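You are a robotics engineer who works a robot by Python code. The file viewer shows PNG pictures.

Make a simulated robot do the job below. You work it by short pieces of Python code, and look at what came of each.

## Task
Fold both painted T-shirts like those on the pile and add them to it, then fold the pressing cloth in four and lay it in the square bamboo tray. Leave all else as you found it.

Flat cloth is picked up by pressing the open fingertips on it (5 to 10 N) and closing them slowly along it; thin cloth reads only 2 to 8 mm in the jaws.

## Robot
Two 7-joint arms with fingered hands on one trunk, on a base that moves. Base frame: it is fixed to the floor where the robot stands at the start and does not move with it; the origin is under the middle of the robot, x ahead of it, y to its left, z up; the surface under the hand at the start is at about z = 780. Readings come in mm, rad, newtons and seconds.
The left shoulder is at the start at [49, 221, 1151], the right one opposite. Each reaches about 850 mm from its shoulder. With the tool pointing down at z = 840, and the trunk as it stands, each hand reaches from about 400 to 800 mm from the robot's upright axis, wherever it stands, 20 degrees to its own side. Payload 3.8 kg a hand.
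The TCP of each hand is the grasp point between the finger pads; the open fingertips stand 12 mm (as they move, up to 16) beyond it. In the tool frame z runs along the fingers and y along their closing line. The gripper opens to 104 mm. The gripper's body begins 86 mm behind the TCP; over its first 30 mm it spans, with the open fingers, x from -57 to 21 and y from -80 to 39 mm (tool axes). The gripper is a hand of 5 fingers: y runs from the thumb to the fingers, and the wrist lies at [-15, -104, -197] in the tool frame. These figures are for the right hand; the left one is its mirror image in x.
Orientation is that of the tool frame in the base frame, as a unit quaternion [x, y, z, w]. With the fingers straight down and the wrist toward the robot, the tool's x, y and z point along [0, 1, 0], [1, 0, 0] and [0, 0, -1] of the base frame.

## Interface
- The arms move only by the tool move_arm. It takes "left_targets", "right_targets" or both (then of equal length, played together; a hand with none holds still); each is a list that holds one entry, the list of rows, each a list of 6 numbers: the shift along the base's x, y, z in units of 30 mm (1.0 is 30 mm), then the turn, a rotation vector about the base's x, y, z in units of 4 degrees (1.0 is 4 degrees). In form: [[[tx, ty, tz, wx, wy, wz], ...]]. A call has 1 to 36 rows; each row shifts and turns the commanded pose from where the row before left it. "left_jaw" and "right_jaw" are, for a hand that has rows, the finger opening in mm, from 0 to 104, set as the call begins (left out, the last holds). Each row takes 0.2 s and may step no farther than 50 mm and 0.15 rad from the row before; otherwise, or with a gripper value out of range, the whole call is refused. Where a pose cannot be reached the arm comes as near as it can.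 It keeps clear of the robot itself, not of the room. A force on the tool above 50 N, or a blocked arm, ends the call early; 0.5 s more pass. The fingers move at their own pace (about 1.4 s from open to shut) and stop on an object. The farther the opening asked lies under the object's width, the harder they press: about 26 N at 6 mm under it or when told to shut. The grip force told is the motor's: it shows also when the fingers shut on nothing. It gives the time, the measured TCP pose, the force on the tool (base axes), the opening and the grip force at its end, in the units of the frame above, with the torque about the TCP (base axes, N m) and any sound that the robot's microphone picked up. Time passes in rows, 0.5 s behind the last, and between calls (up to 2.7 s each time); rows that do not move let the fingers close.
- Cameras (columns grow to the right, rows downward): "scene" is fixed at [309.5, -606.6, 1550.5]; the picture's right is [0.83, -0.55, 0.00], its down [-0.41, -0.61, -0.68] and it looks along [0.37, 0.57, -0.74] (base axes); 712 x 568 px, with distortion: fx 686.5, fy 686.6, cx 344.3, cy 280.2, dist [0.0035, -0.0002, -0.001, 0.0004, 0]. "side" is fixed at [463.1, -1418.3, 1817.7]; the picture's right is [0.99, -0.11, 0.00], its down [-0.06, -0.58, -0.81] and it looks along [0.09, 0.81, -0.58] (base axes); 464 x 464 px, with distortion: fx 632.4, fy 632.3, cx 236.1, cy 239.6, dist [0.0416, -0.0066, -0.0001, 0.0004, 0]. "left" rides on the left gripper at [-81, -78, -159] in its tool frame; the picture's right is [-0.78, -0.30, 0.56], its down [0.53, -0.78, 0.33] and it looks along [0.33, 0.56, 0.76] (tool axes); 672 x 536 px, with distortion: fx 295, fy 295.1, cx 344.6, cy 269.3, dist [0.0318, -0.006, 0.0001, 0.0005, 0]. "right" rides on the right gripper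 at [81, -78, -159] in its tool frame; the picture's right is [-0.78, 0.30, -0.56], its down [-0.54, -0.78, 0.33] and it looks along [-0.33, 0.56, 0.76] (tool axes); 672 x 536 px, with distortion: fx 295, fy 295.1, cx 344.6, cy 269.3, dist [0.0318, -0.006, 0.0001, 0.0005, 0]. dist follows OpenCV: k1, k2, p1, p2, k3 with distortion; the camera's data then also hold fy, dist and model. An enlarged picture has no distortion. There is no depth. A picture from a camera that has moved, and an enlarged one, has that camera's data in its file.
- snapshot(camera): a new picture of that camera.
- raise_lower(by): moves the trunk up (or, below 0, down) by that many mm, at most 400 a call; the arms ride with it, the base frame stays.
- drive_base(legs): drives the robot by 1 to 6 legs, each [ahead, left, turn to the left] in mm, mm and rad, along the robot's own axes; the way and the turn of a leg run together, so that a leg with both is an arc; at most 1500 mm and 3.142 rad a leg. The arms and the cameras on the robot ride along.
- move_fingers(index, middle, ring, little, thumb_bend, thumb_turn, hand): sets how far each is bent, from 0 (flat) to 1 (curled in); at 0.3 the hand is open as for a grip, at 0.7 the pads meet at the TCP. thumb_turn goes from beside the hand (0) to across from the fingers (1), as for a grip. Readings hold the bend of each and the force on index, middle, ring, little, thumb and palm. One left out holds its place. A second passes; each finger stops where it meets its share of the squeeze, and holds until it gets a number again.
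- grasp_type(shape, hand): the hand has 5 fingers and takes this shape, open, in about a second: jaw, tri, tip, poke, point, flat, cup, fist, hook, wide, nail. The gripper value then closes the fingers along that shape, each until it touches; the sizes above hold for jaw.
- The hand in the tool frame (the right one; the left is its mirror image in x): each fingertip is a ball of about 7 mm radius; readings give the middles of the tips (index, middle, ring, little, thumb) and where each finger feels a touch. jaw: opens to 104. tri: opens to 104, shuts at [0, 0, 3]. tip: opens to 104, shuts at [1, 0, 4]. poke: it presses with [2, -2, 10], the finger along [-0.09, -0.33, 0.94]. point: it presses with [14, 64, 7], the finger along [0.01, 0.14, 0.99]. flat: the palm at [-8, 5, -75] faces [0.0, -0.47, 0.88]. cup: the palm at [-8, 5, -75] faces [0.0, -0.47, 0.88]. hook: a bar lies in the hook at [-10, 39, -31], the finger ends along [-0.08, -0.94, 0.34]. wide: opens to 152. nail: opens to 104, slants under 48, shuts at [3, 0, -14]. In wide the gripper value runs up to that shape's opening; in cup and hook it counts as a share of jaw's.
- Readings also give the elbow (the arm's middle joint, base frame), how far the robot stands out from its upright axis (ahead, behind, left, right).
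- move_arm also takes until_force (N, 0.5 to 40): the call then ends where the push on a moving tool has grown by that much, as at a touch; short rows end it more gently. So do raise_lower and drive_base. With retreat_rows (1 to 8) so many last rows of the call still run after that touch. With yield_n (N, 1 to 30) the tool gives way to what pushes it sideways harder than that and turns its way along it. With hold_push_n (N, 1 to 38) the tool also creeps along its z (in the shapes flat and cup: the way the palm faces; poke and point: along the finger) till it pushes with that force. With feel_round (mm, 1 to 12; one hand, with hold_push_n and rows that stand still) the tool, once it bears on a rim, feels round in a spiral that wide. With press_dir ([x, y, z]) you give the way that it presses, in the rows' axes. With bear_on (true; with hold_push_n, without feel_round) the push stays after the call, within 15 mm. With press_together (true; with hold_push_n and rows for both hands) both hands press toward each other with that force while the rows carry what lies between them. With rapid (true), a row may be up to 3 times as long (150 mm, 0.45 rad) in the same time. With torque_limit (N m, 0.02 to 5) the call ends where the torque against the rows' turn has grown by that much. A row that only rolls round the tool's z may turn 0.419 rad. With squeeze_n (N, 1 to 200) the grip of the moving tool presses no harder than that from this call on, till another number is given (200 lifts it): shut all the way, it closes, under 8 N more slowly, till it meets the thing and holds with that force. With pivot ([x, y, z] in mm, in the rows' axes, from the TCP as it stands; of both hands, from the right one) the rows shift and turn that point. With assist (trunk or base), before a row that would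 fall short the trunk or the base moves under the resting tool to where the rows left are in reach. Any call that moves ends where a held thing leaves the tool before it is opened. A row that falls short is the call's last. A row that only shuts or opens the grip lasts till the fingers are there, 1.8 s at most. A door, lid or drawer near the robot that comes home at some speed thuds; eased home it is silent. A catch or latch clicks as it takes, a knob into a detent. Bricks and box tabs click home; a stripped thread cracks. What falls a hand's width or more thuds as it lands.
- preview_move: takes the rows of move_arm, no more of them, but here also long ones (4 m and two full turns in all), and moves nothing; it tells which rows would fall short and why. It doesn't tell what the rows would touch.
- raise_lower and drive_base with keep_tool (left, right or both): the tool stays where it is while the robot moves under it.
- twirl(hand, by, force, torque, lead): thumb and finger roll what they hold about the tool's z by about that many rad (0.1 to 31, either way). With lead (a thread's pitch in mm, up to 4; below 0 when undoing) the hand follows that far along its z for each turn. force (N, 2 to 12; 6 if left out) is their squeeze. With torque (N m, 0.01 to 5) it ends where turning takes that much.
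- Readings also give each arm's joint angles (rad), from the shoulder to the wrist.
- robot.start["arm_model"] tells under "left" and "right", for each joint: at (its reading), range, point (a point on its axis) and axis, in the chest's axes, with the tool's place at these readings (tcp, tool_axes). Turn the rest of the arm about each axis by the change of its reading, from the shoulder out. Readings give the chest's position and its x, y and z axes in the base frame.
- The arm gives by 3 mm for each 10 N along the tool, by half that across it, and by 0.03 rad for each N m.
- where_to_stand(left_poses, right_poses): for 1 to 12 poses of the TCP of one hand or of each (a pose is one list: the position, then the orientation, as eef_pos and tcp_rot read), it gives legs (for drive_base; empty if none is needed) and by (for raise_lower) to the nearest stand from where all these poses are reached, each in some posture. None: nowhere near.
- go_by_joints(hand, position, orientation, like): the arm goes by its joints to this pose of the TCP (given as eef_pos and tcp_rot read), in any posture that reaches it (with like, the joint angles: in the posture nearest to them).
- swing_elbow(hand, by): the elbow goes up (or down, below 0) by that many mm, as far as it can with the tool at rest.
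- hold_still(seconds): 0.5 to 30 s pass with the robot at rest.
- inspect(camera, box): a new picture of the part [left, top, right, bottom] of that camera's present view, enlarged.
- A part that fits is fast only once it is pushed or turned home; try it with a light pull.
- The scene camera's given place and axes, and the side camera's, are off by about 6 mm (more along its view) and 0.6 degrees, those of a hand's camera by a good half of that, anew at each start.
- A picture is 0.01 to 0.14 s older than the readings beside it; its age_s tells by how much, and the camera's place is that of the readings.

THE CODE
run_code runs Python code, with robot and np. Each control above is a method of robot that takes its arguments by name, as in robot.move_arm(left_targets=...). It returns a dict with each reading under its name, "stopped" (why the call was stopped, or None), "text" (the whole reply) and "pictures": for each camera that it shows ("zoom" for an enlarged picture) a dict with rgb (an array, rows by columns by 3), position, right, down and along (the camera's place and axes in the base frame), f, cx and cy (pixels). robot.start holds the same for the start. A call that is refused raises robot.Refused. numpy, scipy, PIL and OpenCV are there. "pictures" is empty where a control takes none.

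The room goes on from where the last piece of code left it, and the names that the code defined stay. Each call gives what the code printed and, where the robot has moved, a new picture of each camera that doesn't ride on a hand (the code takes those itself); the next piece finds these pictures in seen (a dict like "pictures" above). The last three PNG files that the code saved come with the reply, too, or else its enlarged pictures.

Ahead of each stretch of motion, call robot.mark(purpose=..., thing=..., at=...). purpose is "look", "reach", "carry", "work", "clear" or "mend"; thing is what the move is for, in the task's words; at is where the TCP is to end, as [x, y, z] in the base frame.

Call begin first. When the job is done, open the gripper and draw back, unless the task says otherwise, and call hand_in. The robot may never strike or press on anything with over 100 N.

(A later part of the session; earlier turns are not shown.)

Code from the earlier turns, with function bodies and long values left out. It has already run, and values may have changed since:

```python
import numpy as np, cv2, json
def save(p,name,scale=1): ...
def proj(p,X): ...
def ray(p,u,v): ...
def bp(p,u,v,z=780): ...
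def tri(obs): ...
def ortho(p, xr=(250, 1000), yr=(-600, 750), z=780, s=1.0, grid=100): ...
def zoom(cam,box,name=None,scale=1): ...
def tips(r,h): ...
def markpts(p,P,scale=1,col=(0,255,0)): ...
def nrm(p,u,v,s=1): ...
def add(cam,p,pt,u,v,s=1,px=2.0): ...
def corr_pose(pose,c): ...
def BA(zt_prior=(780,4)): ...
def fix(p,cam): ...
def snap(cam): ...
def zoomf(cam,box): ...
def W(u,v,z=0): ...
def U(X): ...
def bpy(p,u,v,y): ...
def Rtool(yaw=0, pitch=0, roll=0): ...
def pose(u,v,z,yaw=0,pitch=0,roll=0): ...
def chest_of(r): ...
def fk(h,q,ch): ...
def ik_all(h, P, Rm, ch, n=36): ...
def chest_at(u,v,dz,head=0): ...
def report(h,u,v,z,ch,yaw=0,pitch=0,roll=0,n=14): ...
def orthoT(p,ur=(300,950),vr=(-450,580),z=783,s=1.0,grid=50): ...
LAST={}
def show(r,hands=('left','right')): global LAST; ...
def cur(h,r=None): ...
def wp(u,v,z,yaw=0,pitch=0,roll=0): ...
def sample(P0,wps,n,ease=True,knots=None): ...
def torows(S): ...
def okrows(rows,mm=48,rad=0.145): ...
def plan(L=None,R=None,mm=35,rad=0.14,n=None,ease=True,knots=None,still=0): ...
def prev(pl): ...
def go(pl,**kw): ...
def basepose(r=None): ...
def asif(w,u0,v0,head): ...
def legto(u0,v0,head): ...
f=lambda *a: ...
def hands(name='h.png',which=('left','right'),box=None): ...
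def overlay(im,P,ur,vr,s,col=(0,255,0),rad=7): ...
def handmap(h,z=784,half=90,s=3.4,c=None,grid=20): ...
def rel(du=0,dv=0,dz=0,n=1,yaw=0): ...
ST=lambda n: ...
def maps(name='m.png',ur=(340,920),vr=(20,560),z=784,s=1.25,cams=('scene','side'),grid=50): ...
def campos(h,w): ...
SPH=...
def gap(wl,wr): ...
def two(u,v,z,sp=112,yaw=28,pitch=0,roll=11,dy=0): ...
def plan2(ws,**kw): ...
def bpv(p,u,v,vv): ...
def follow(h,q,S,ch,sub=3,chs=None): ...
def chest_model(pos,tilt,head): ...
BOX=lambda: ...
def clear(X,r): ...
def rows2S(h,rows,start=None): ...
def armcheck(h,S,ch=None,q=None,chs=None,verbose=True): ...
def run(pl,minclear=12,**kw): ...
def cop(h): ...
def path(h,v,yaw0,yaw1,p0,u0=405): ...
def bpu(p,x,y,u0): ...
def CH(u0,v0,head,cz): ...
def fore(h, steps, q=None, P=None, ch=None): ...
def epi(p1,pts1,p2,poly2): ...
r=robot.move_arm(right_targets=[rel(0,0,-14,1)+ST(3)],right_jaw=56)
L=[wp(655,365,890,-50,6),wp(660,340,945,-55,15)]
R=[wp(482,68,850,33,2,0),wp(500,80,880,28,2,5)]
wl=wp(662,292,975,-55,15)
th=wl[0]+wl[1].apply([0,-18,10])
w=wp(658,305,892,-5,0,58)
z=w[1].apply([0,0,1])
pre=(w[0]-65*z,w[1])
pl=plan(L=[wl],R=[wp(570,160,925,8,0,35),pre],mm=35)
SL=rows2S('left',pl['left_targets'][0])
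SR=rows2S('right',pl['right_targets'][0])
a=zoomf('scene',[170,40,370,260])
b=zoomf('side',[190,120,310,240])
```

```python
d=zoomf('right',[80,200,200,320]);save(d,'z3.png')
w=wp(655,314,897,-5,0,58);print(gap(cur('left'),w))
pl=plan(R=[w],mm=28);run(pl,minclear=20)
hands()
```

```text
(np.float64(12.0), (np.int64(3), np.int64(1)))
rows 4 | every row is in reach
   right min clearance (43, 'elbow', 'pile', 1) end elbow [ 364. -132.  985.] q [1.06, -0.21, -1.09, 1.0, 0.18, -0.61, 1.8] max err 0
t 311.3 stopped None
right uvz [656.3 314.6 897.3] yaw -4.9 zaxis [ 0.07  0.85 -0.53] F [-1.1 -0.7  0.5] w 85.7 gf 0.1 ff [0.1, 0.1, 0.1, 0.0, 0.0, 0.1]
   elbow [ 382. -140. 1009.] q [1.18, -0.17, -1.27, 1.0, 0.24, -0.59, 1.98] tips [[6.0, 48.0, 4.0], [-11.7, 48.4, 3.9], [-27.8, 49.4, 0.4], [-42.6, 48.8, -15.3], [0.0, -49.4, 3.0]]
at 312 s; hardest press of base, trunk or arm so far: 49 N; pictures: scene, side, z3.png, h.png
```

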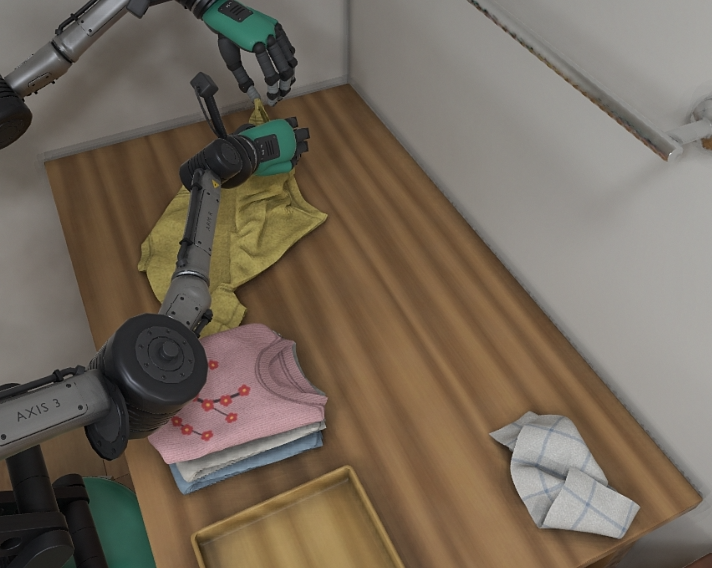

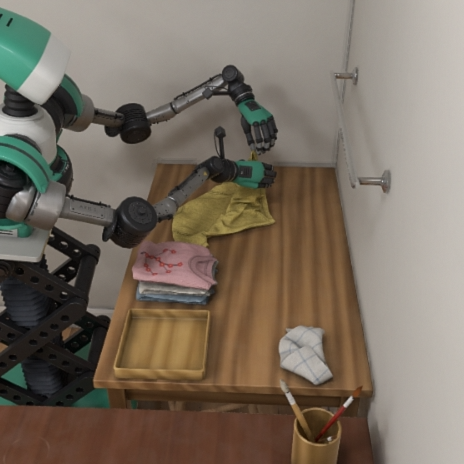

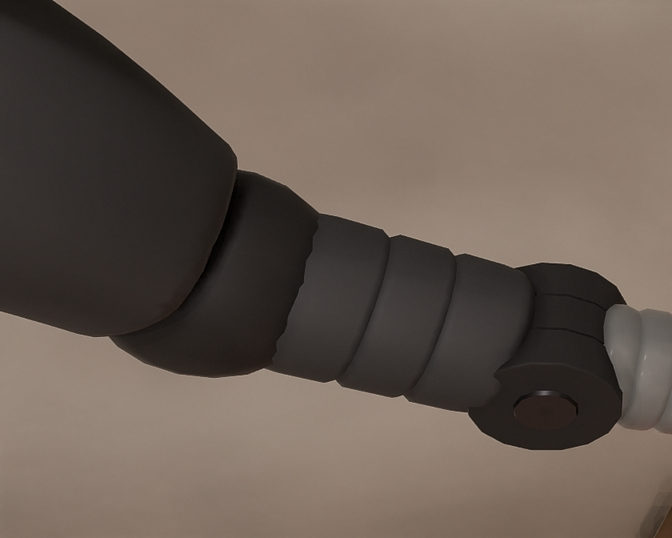

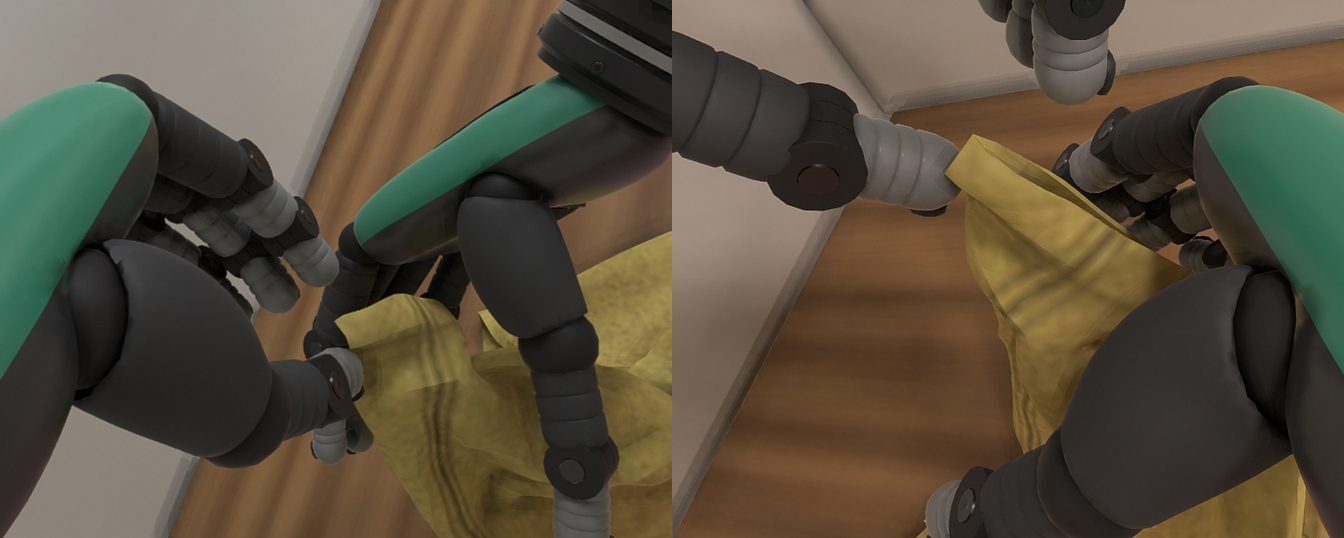

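```python
p=snap('right');th=tips(LAST,'left')[4];uv=proj(p,th[None])[0];print(uv)
d=zoomf('right',[int(uv[0]-50),int(uv[1]-50),int(uv[0]+75),int(uv[1]+50)]);save(d,'z3.png')
r=robot.move_arm(right_targets=[ST(8)],right_jaw=0);show(r)
hands()
```

```text
[294.72016902 245.87927581]
t 315.8 stopped None
left uvz [663.2 291.5 974.1] yaw -54.8 zaxis [ 0.15 -0.21 -0.97] F [ 0.3  0.5 -0.8] w 19.6 gf 0.1 ff [0.1, 0.1, 0.1, 0.0, 0.0, 0.1]
   elbow [ 293.  385. 1003.] q [0.97, 0.63, -0.2, 1.31, 1.4, -1.51, -0.85] tips [[-6.4, 17.6, 4.3], [10.8, 17.0, 3.8], [27.7, 17.0, -0.4], [42.0, 19.8, -11.8], [0.3, -18.1, 2.9]]
right uvz [656.3 314.1 897.2] yaw -5.2 zaxis [ 0.08  0.85 -0.53] F [-0.5 -0.2 -0.7] w 0.0 gf 25.9 ff [0.1, 0.1, 0.0, 0.1, 0.0, 0.0]
   elbow [ 383. -144. 1006.] q [1.17, -0.17, -1.27, 1.0, 0.24, -0.59, 1.98] tips [[6.7, 3.8, 4.2], [-7.8, 1.3, 5.0], [-27.4, -0.4, -0.3], [-42.4, 2.0, -12.5], [1.2, -8.9, 3.0]]
at 317 s; hardest press of base, trunk or arm so far: 49 N; pictures: scene, side, z3.png, h.png
```

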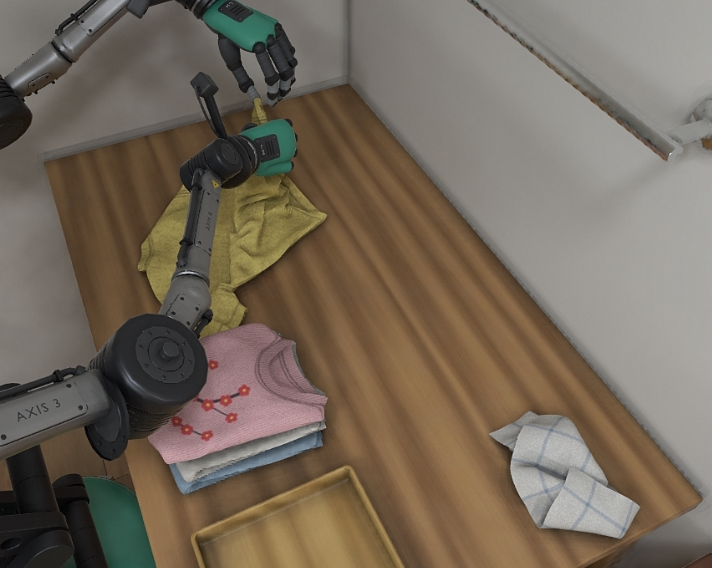

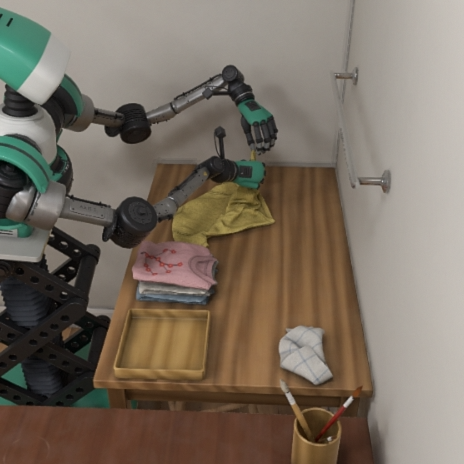

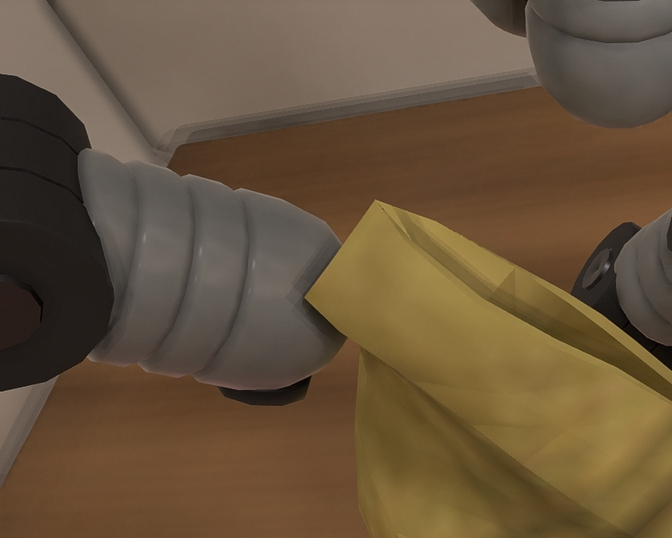

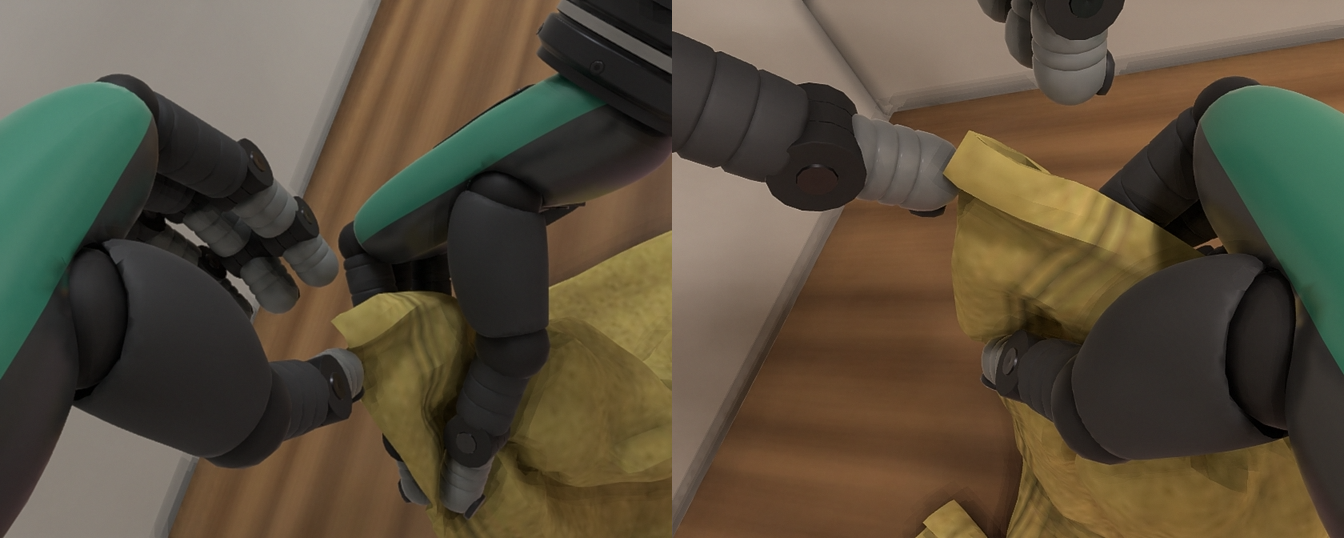

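```python
pl={'left_targets':[rel(-10,16,44,8)]}
run(pl,until_force=13,minclear=15);show(LAST,['right'])
hands()
```

```text
rows 8 | every row is in reach
   left min clearance (80, 'wrist', 'left wall', 8) end elbow [ 295.  395. 1021.] q [1.04, 0.66, -0.18, 1.32, 1.42, -1.58, -0.81] max err 0
t 319.6 stopped stopped in row 8 (left hand): the force on the tool changed by as much as was asked; the commanded pose now lies on the row's line, as far along as the tool got
left uvz [ 654.9  305.9 1011.1] yaw -54.8 zaxis [ 0.15 -0.21 -0.97] F [-0.1  0.5  0.2] w 19.5 gf 0.0 ff [0.0, 0.0, 0.0, 0.0, 0.0, 0.0]
   elbow [ 291.  394. 1017.] q [1.02, 0.66, -0.18, 1.32, 1.42, -1.57, -0.82] tips [[-6.4, 17.6, 4.3], [10.8, 17.0, 3.8], [27.7, 17.0, -0.4], [42.0, 19.8, -11.8], [0.0, -17.7, 3.1]]
t 319.6 stopped stopped in row 8 (left hand): the force on the tool changed by as much as was asked; the commanded pose now lies on the row's line, as far along as the tool got
right uvz [655.7 314.8 902.9] yaw -4.8 zaxis [ 0.07  0.85 -0.52] F [0.9 0.1 0.1] w 0.0 gf 26.2 ff [0.0, 0.0, 0.1, 0.0, 0.0, 0.0]
   elbow [ 385. -141. 1007.] q [1.18, -0.17, -1.26, 1.01, 0.24, -0.59, 1.98] tips [[6.2, 3.3, 4.4], [-10.0, 0.6, 4.5], [-27.4, -0.4, -0.3], [-42.4, 2.0, -12.5], [1.2, -8.9, 3.0]]
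at 320 s; hardest press of base, trunk or arm so far: 49 N; pictures: scene, side, h.png
```

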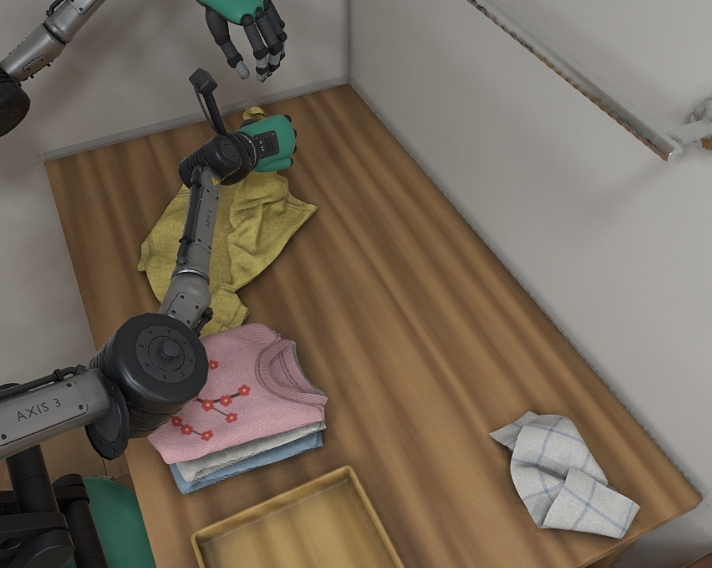

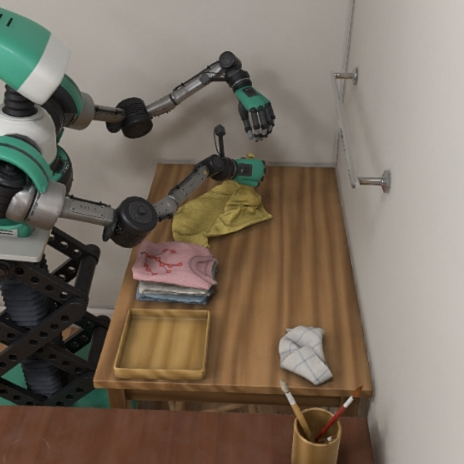

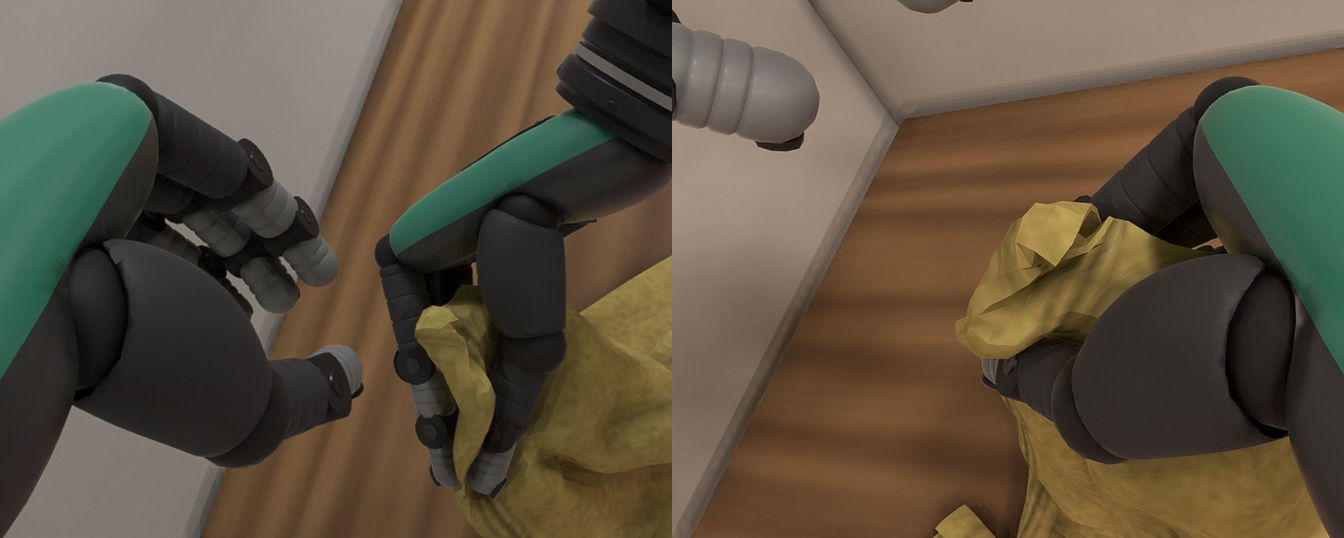

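```python
d=zoomf('right',[260,200,420,340]);c=zoomf('left',[380,250,500,420]);save(np.hstack([c['rgb'],d['rgb']]),'z3.png')
maps('m.png',ur=(380,800),vr=(0,500),z=786,s=1.4,cams=('scene','side'),grid=50)
for u,v,z,yaw,pit,rol in[(730,310,860,10,20,45),(720,320,850,20,25,35),(740,290,850,20,25,35)]:
    pl=plan(R=[wp(u,v,z,yaw,pit,rol)],mm=30);prev(pl);armcheck('right',rows2S('right',pl['right_targets'][0]))
```

```text
rows 5 | right hand would fall short: row 4, 5 (row 4: joint 2 at its end (1 is at the shoulder); short by 6.0 mm and 0.035 rad; the last pose is in reach with the trunk moved by -100.0 mm; with assist the robot looks for a place from which the rows are in reach)
   right min clearance (83, 'elbow', 'pile', 1) end elbow [ 368.  -82. 1042.] q [1.28, -0.39, -1.31, 0.34, 0.92, -0.09, 0.89] max err 15
rows 7 | right hand would fall short: row 5, 6, 7 (row 5: joint 2 at its end (1 is at the shoulder); short by 4.0 mm and 0.035 rad; the last pose is in reach with the trunk moved by -150.0 mm; with assist the robot looks for a place from which the rows are in reach)
   right min clearance (81, 'elbow', 'pile', 1) end elbow [ 370.  -78. 1052.] q [1.37, -0.4, -1.74, 0.36, 0.76, -0.05, 1.31] max err 19
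rows 7 | right hand would fall short: row 6, 7 (row 6: joint 2 at its end (1 is at the shoulder); short by 14.0 mm and 0.087 rad; the last pose is in reach with the trunk moved by -100.0 mm; with assist the robot looks for a place from which the rows are in reach)
   right min clearance (81, 'elbow', 'pile', 1) end elbow [ 378.  -85. 1059.] q [1.43, -0.38, -2.03, 0.33, 0.7, 0.03, 1.68] max err 16
at 320 s; hardest press of base, trunk or arm so far: 49 N; pictures: scene, side, z3.png, m.png
```

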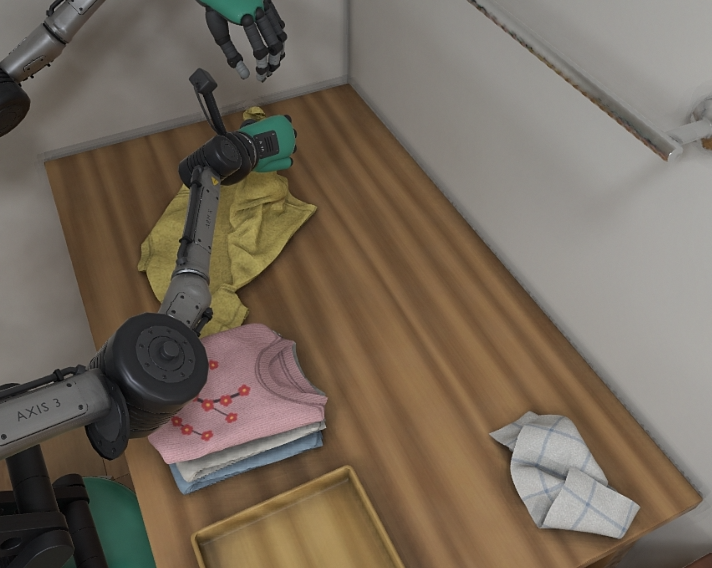

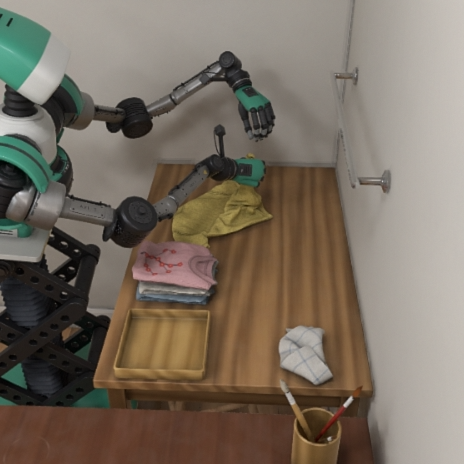

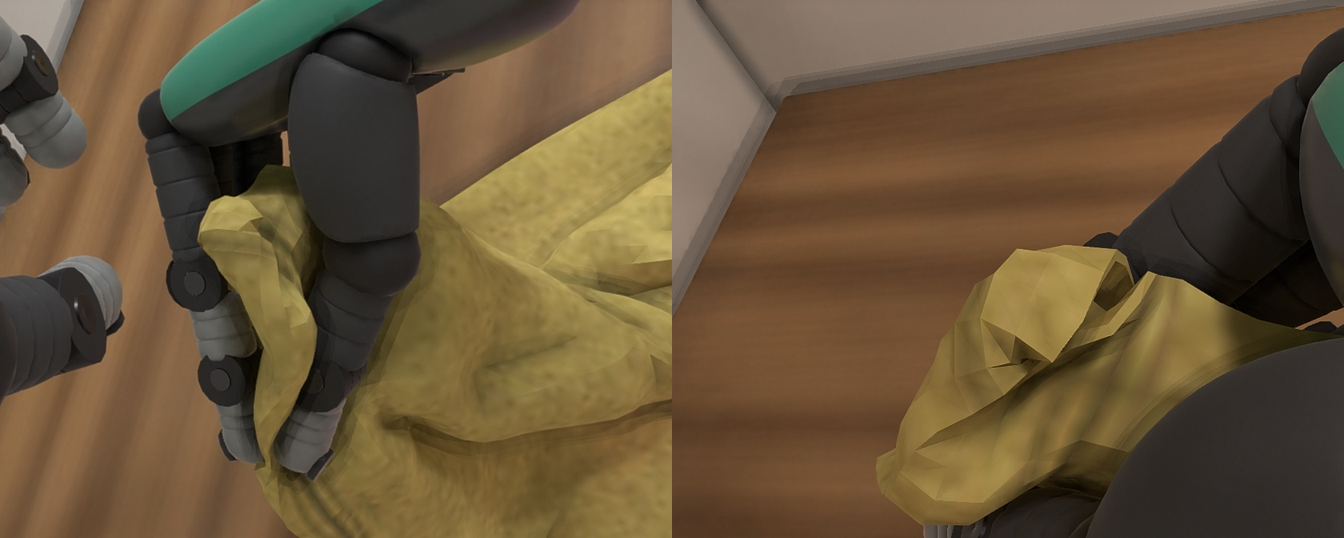

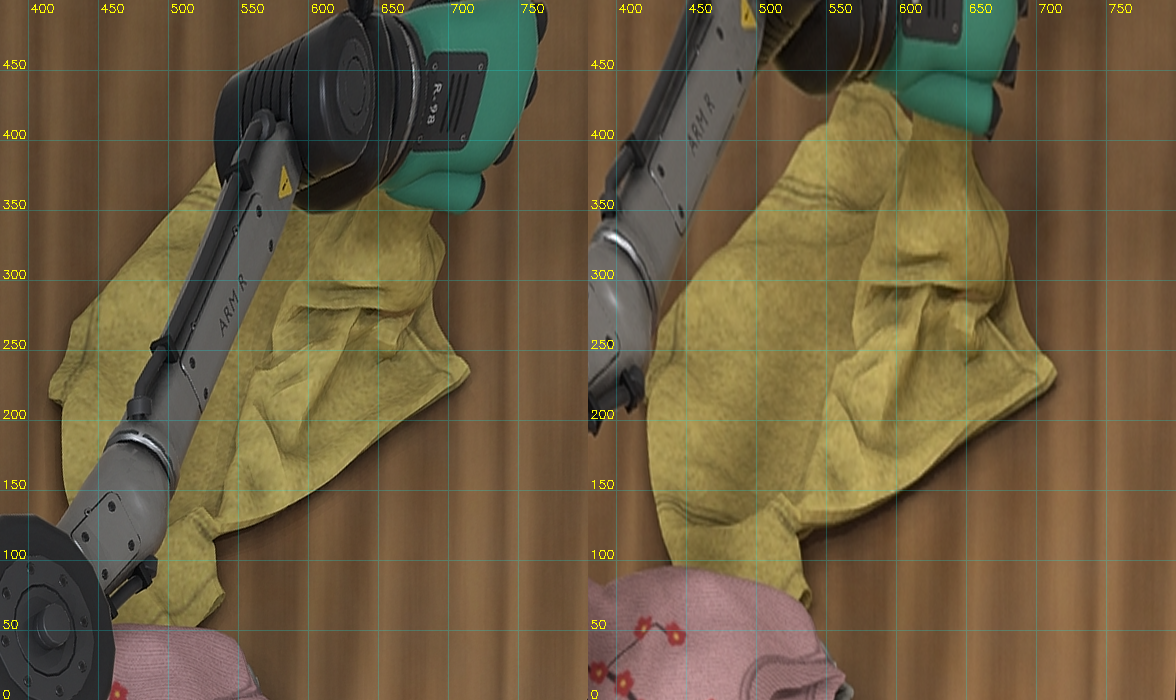

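```python
robot.mark(purpose='clear',thing='yellow T-shirt',at=list(W(712,295,862)))
L=[wp(600,385,985,-30,8)];R=[wp(712,295,862,12,20,40)]
pl=plan(L=L,R=R,mm=30)
SL=rows2S('left',pl['left_targets'][0]);SR=rows2S('right',pl['right_targets'][0]);print([gap(a,b)[0] for a,b in zip(SL,SR)])
run(pl,left_jaw=32,minclear=20)
r=robot.move_arm(right_targets=[ST(3)+rel(-8,-35,35,2)],right_jaw=64);show(r,['right'])
hands()
```

```text
[np.float64(46.0), np.float64(56.0), np.float64(75.0), np.float64(89.0), np.float64(101.0), np.float64(111.0)]
rows 5 | every row is in reach
   left min clearance (57, 'wrist', 'left wall', 5) end elbow [211. 438. 999.] q [0.68, 0.88, 0.01, 1.65, 1.28, -1.45, -0.44] max err 0
   right min clearance (82, 'elbow', 'pile', 1) end elbow [ 386. -107. 1049.] q [1.36, -0.28, -1.6, 0.54, 0.53, -0.18, 1.54] max err 0
t 321.8 stopped None
left uvz [598.4 384.1 984.3] yaw -29.8 zaxis [ 0.12 -0.07 -0.99] F [-0.1 -0.2  0.9] w 31.9 gf 0.1 ff [0.1, 0.1, 0.0, 0.0, 0.1, 0.0]
   elbow [212. 437. 999.] q [0.68, 0.88, 0.01, 1.66, 1.28, -1.46, -0.43] tips [[-6.3, 23.2, 4.3], [11.0, 22.8, 4.3], [28.2, 23.4, 0.4], [41.8, 25.2, -11.9], [-0.1, -24.1, 2.6]]
right uvz [712.1 295.7 863.8] yaw 12.0 zaxis [ 0.12  0.68 -0.72] F [0.4 0.5 0.1] w 0.0 gf 25.5 ff [0.0, 0.0, 0.0, 0.1, 0.0, 0.0]
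   elbow [ 390. -112. 1047.] q [1.36, -0.27, -1.6, 0.56, 0.5, -0.19, 1.58] tips [[6.2, 3.3, 4.4], [-10.0, 0.6, 4.5], [-27.4, -0.4, -0.3], [-42.4, 2.0, -12.5], [1.2, -8.9, 3.0]]
t 324.3 stopped None
right uvz [702.7 260.  898.3] yaw 11.7 zaxis [ 0.12  0.68 -0.72] F [-0.2 -0.2  0.2] w 63.5 gf 0.0 ff [0.0, 0.0, 0.0, 0.0, 0.1, 0.0]
   elbow [ 412. -177. 1045.] q [1.37, -0.02, -1.51, 0.98, 0.42, -0.38, 1.61] tips [[6.3, 39.2, 4.5], [-11.0, 39.4, 3.9], [-28.0, 40.2, 1.0], [-43.7, 42.8, -11.9], [0.4, -40.4, 2.6]]
at 324 s; hardest press of base, trunk or arm so far: 49 N; pictures: scene, side, h.png
```

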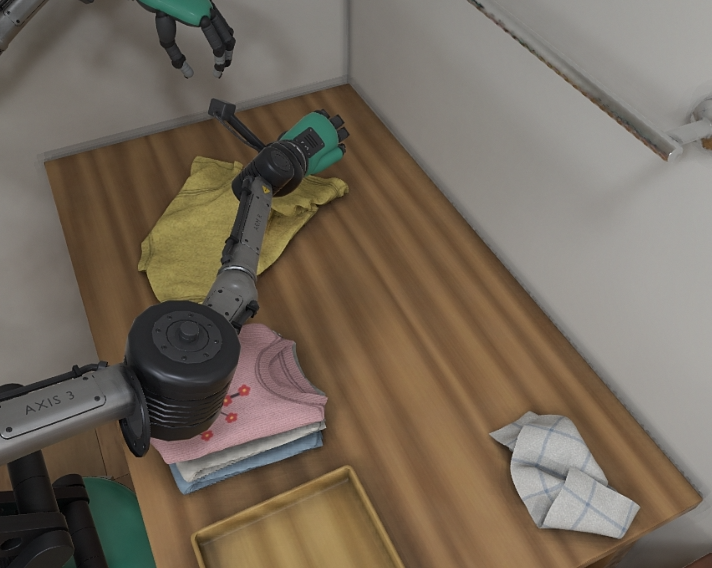

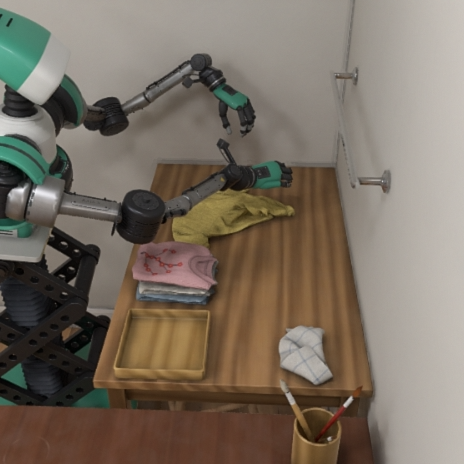

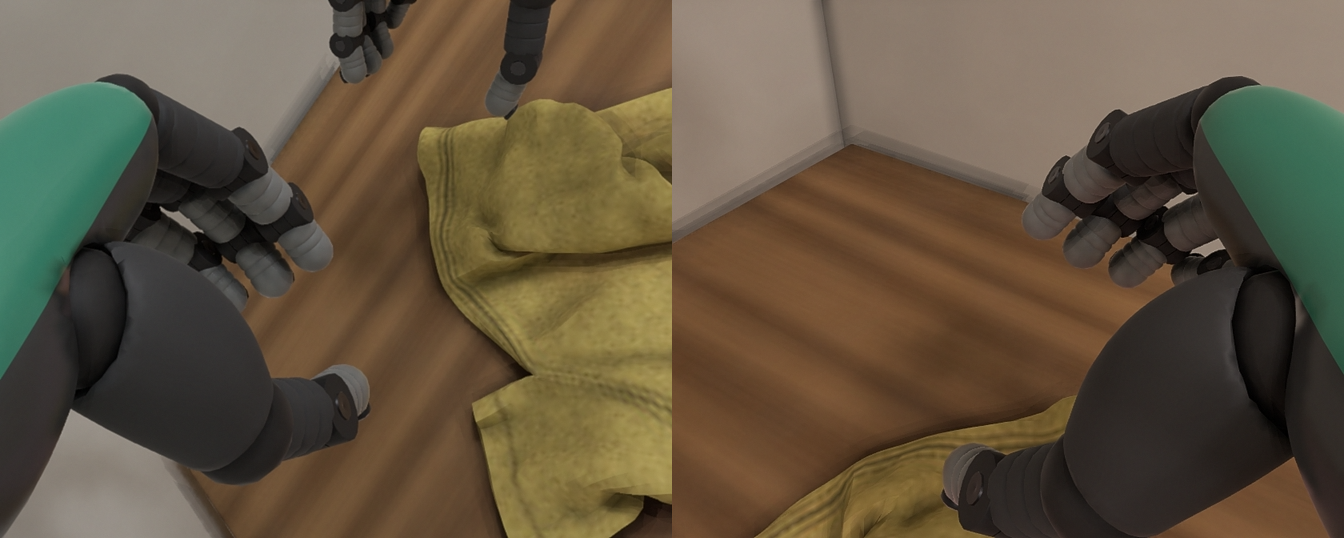

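```python
robot.mark(purpose='reach',thing='yellow T-shirt sleeves',at=list(W(495,68,862)))
L=[wp(585,412,905,-25,3),wp(578,420,842,-25,2)];R=[wp(590,150,910,30,10,15),wp(495,68,866,42,2,-4)]
pl=plan(L=L,R=R,mm=36)
SL=rows2S('left',pl['left_targets'][0]);SR=rows2S('right',pl['right_targets'][0]);print(min(gap(a,b)[0] for a,b in zip(SL,SR)))
run(pl,left_jaw=36,right_jaw=36,minclear=20)
maps('m.png',ur=(380,820),vr=(0,500),z=786,s=1.4,cams=('scene','side'),grid=50)
save(np.hstack([handmap('left',z=788,half=80,s=3.6),handmap('right',z=788,half=80,s=3.6)]),'hm.png');hands()
```

```text
145.0
rows 11 | every row is in reach
   left min clearance (39, 'wrist', 'left wall', 11) end elbow [166. 430. 964.] q [0.39, 0.85, 0.04, 1.58, 1.18, -1.26, -0.53] max err 0
   right min clearance (106, 'wrist', 'pile', 1) end elbow [ 420. -323. 1153.] q [1.78, 0.47, -1.89, 2.08, 0.79, -1.02, 1.22] max err 0
t 326.8 stopped None
left uvz [579.8 420.4 843.1] yaw -25.3 zaxis [ 0.03 -0.02 -1.  ] F [ 0.4 -0.1 -0.1] w 35.7 gf 0.0 ff [0.0, 0.0, 0.0, 0.0, 0.0, 0.0]
   elbow [167. 430. 966.] q [0.39, 0.84, 0.04, 1.57, 1.19, -1.26, -0.55] tips [[-5.5, 24.5, 3.3], [10.9, 24.7, 4.1], [27.7, 25.2, 0.7], [41.7, 27.0, -11.5], [-0.3, -24.6, 2.2]]
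right uvz [495.6  67.8 865.7] yaw 42.3 zaxis [ 0.08 -0.03 -1.  ] F [0.6 0.7 0.3] w 35.4 gf 0.1 ff [0.0, 0.0, 0.0, 0.0, 0.1, 0.0]
   elbow [ 421. -319. 1163.] q [1.81, 0.46, -1.92, 2.08, 0.79, -1.0, 1.24] tips [[5.8, 24.9, 4.1], [-9.9, 24.5, 3.9], [-27.9, 24.6, 1.1], [-42.8, 27.7, -11.5], [-0.1, -25.7, 3.8]]
at 327 s; hardest press of base, trunk or arm so far: 49 N; pictures: scene, side, m.png, hm.png, h.png
```

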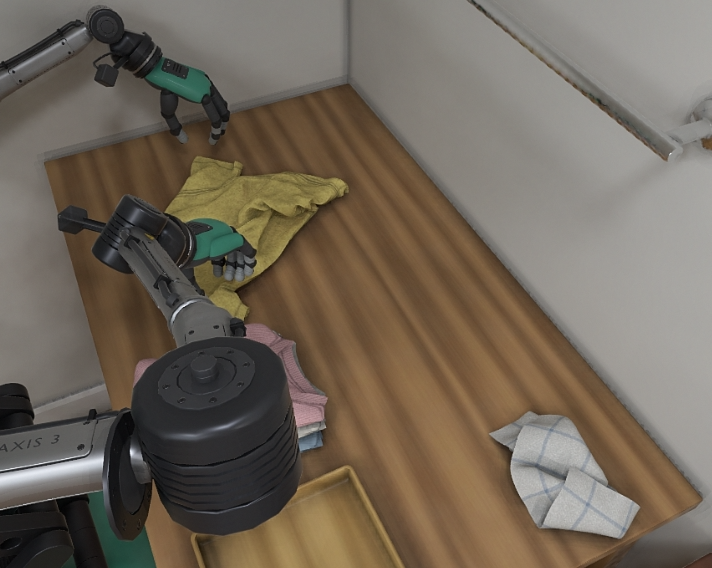

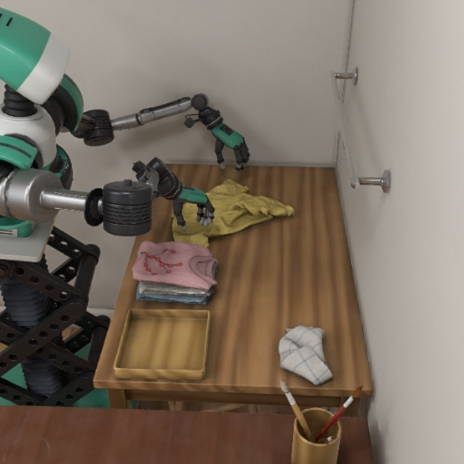

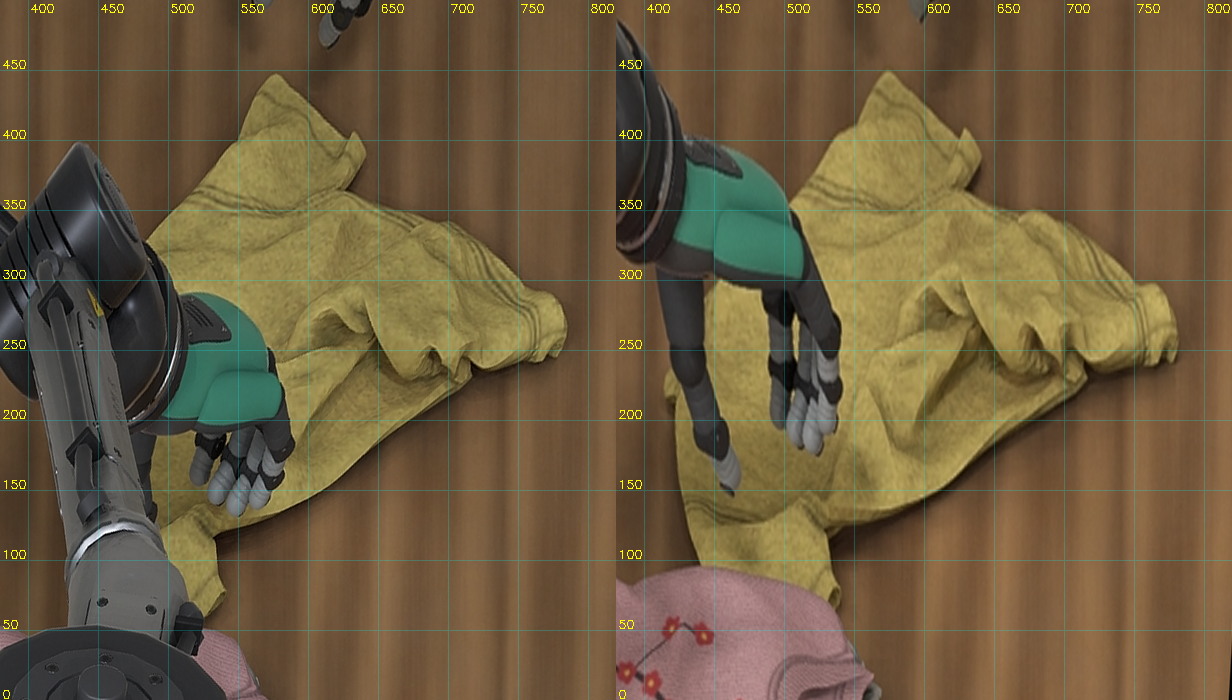

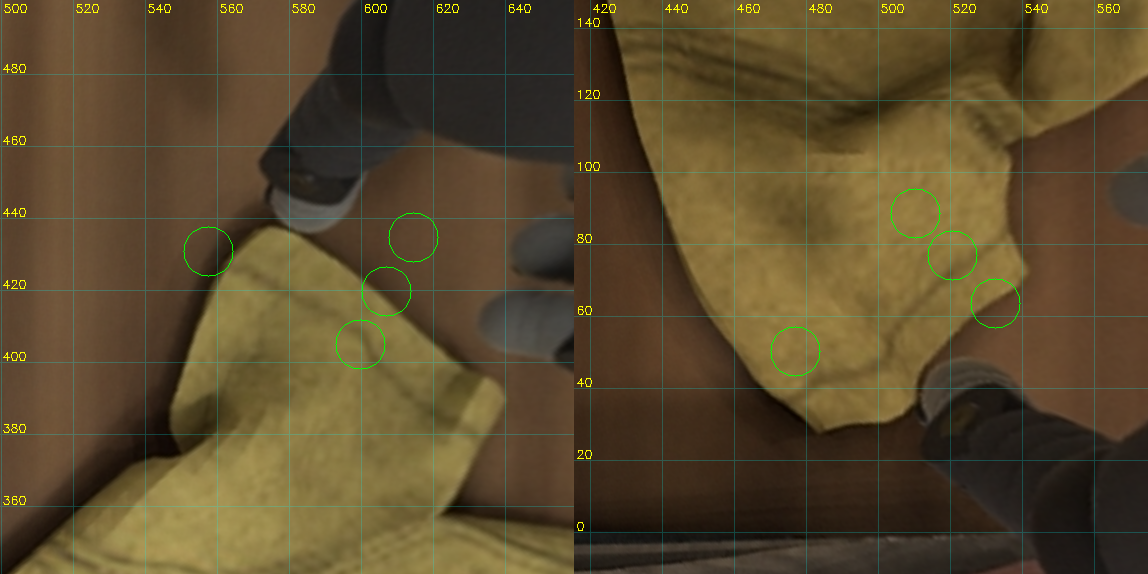

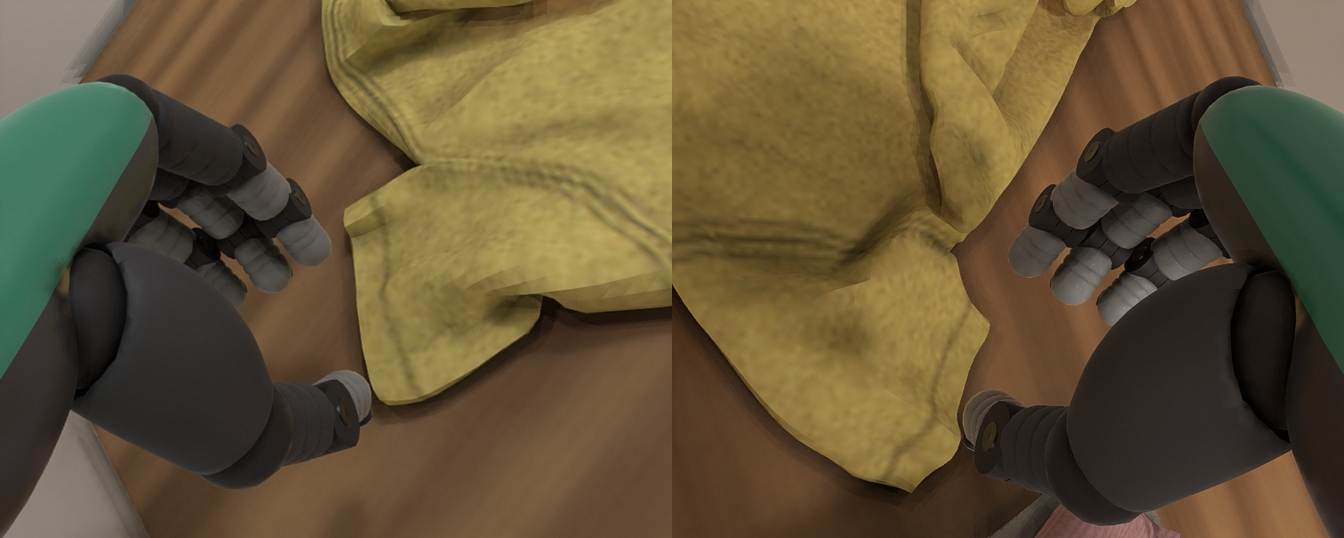

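```python
L=[wp(583,405,818,-35,2,3),wp(583,405,801,-35,2,3)];R=[wp(488,66,822,42,2,-3),wp(488,66,801,42,2,-3)]
pl=plan(L=L,R=R,mm=25,still=4)
run(pl,hold_push_n=6,minclear=20)
print(cop('left'),cop('right'))
save(np.hstack([handmap('left',z=786,half=70,s=4),handmap('right',z=786,half=70,s=4)]),'hm.png');hands()
```

```text
rows 8 | every row is in reach
   left min clearance (42, 'wrist', 'left wall', 1) end elbow [172. 422. 954.] q [0.39, 0.8, -0.03, 1.52, 1.21, -1.21, -0.76] max err 0
   right min clearance (78, 'wrist', 'pile', 4) end elbow [ 422. -316. 1121.] q [1.68, 0.45, -1.99, 2.03, 0.6, -0.95, 1.32] max err 0
t 328.9 stopped None
left uvz [583.2 403.4 792.9] yaw -34.6 zaxis [ 0.06  0.03 -1.  ] F [-1.6 -0.9  7.5] w 35.8 gf 0.1 ff [0.0, 0.0, 0.0, 0.1, 0.1, 0.0]
   elbow [172. 416. 952.] q [0.39, 0.79, -0.04, 1.5, 1.2, -1.19, -0.77] tips [[-5.5, 24.5, 3.3], [10.9, 24.7, 4.1], [27.7, 25.2, 0.7], [41.7, 27.0, -11.5], [-0.4, -25.9, 3.3]]
right uvz [488.5  66.7 793.2] yaw 41.9 zaxis [ 0.05 -0.02 -1.  ] F [ 0.8 -0.7  5.4] w 36.6 gf 0.1 ff [0.0, 0.0, 0.0, 0.0, 0.0, 0.1]
   elbow [ 421. -316. 1113.] q [1.64, 0.44, -1.98, 2.0, 0.6, -0.95, 1.3] tips [[5.8, 24.9, 4.1], [-9.9, 24.5, 3.9], [-27.9, 24.6, 1.1], [-42.8, 27.7, -11.5], [-0.1, -25.7, 3.8]]
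[  2.  -28.4  11.2] [  7.8 -21.7  11.1]
at 329 s; hardest press of base, trunk or arm so far: 49 N; pictures: scene, side, hm.png, h.png
```

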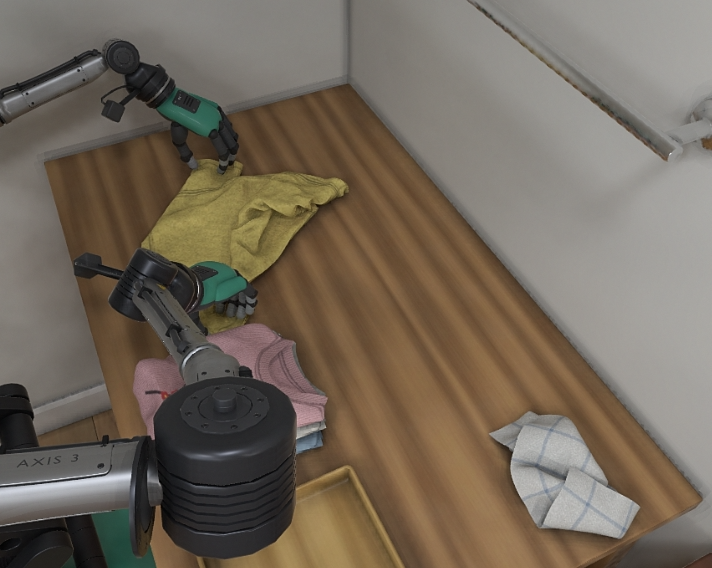

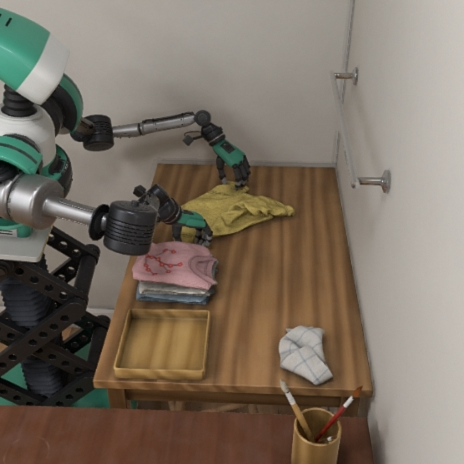

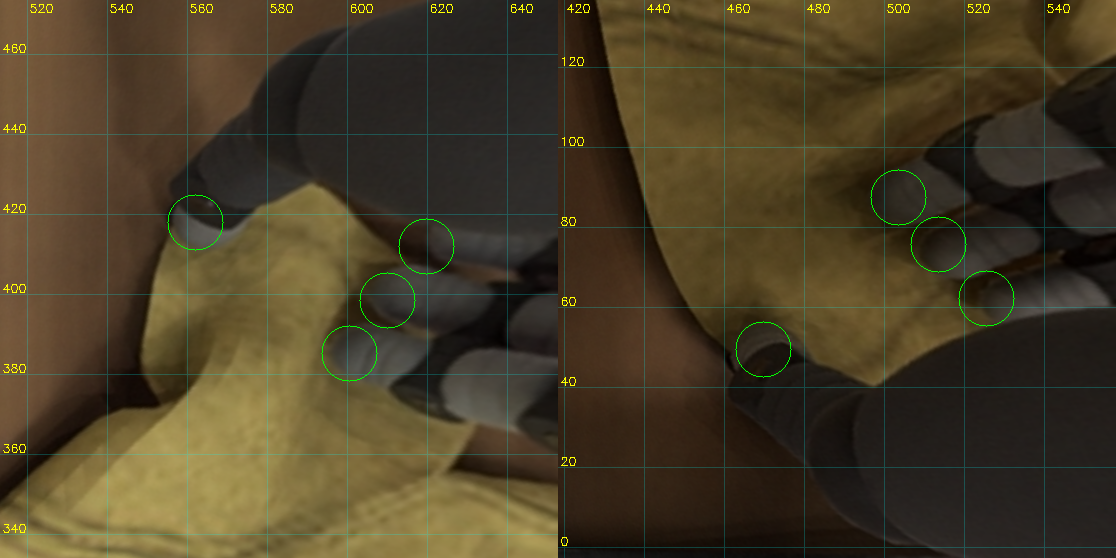

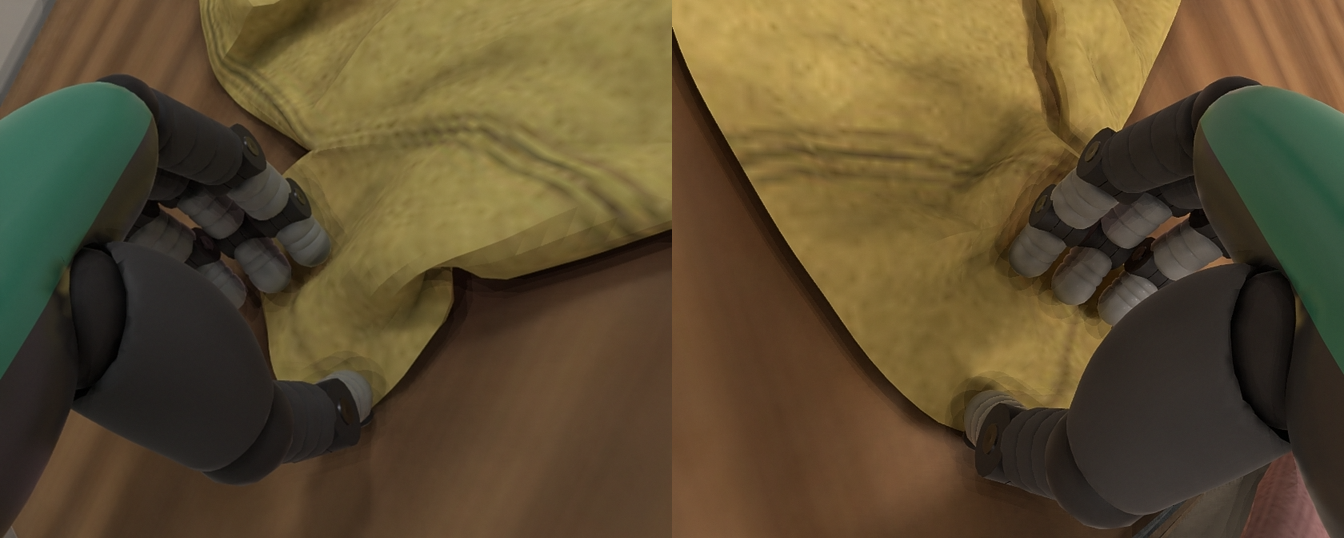

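```python
def rotrow(a,b): return [0,0,0,*map(float,(Rtool(*b)*Rtool(*a).inv()).as_rotvec(degrees=True)/4)]
r=robot.move_arm(left_targets=[[rotrow((-35,2,3),(-35,-0.7,2))]+ST(1)],right_targets=[[rotrow((42,2,-3),(42,-0.5,-2))]+ST(1)],hold_push_n=7);show(r)
print(cop('left'),cop('right'))
r=robot.move_arm(left_targets=[ST(7)],right_targets=[ST(7)],left_jaw=0,right_jaw=0,hold_push_n=6,squeeze_n=15);show(r)
hands()
```

```text
t 329.8 stopped None
left uvz [583.4 403.1 792.7] yaw -34.7 zaxis [ 0.02  0.04 -1.  ] F [ 0.1 -0.2  8. ] w 36.5 gf 0.0 ff [0.0, 0.0, 0.0, 0.1, 0.0, 0.0]
   elbow [180. 419. 956.] q [0.44, 0.79, -0.07, 1.48, 1.18, -1.23, -0.74] tips [[-5.5, 24.5, 3.3], [10.9, 24.7, 4.1], [27.7, 25.2, 0.7], [41.7, 27.0, -11.5], [-0.4, -25.9, 3.3]]
right uvz [488.6  67.2 793.3] yaw 42.0 zaxis [ 0.02 -0.03 -1.  ] F [-1.1  0.3  7.1] w 36.0 gf 0.1 ff [0.0, 0.1, 0.1, 0.1, 0.1, 0.0]
   elbow [ 421. -316. 1113.] q [1.65, 0.44, -1.97, 1.98, 0.66, -0.93, 1.26] tips [[5.1, 24.0, 4.5], [-9.9, 24.5, 3.9], [-27.9, 24.6, 1.1], [-42.8, 27.7, -11.5], [-0.1, -25.7, 3.8]]
[-3.8 25.3 11.7] [ 8.2 27.5 11.6]
t 331.7 stopped None
left uvz [583.2 403.5 792.5] yaw -34.8 zaxis [ 0.02  0.04 -1.  ] F [ 1.4 -1.2  6.4] w 0.0 gf 14.8 ff [0.1, 0.1, 0.0, 0.0, 0.0, 0.1]
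   elbow [179. 419. 955.] q [0.44, 0.8, -0.08, 1.48, 1.18, -1.23, -0.74] tips [[-6.3, 4.9, 5.1], [11.6, 4.3, 4.6], [27.7, 0.4, 1.5], [42.3, 2.5, -12.1], [-0.5, -10.0, 4.8]]
right uvz [488.9  66.4 793. ] yaw 42.0 zaxis [ 0.01 -0.03 -1.  ] F [-0.4  2.   7.9] w 0.2 gf 8.4 ff [0.0, 0.0, 0.0, 0.1, 0.1, 0.0]
   elbow [ 417. -311. 1114.] q [1.65, 0.44, -1.97, 1.98, 0.68, -0.94, 1.26] tips [[5.5, 5.0, 4.9], [-10.5, 4.8, 4.7], [-28.5, -0.6, 0.6], [-42.4, 1.6, -12.2], [0.3, -10.5, 3.3]]
at 333 s; hardest press of base, trunk or arm so far: 49 N; pictures: scene, side, h.png
```

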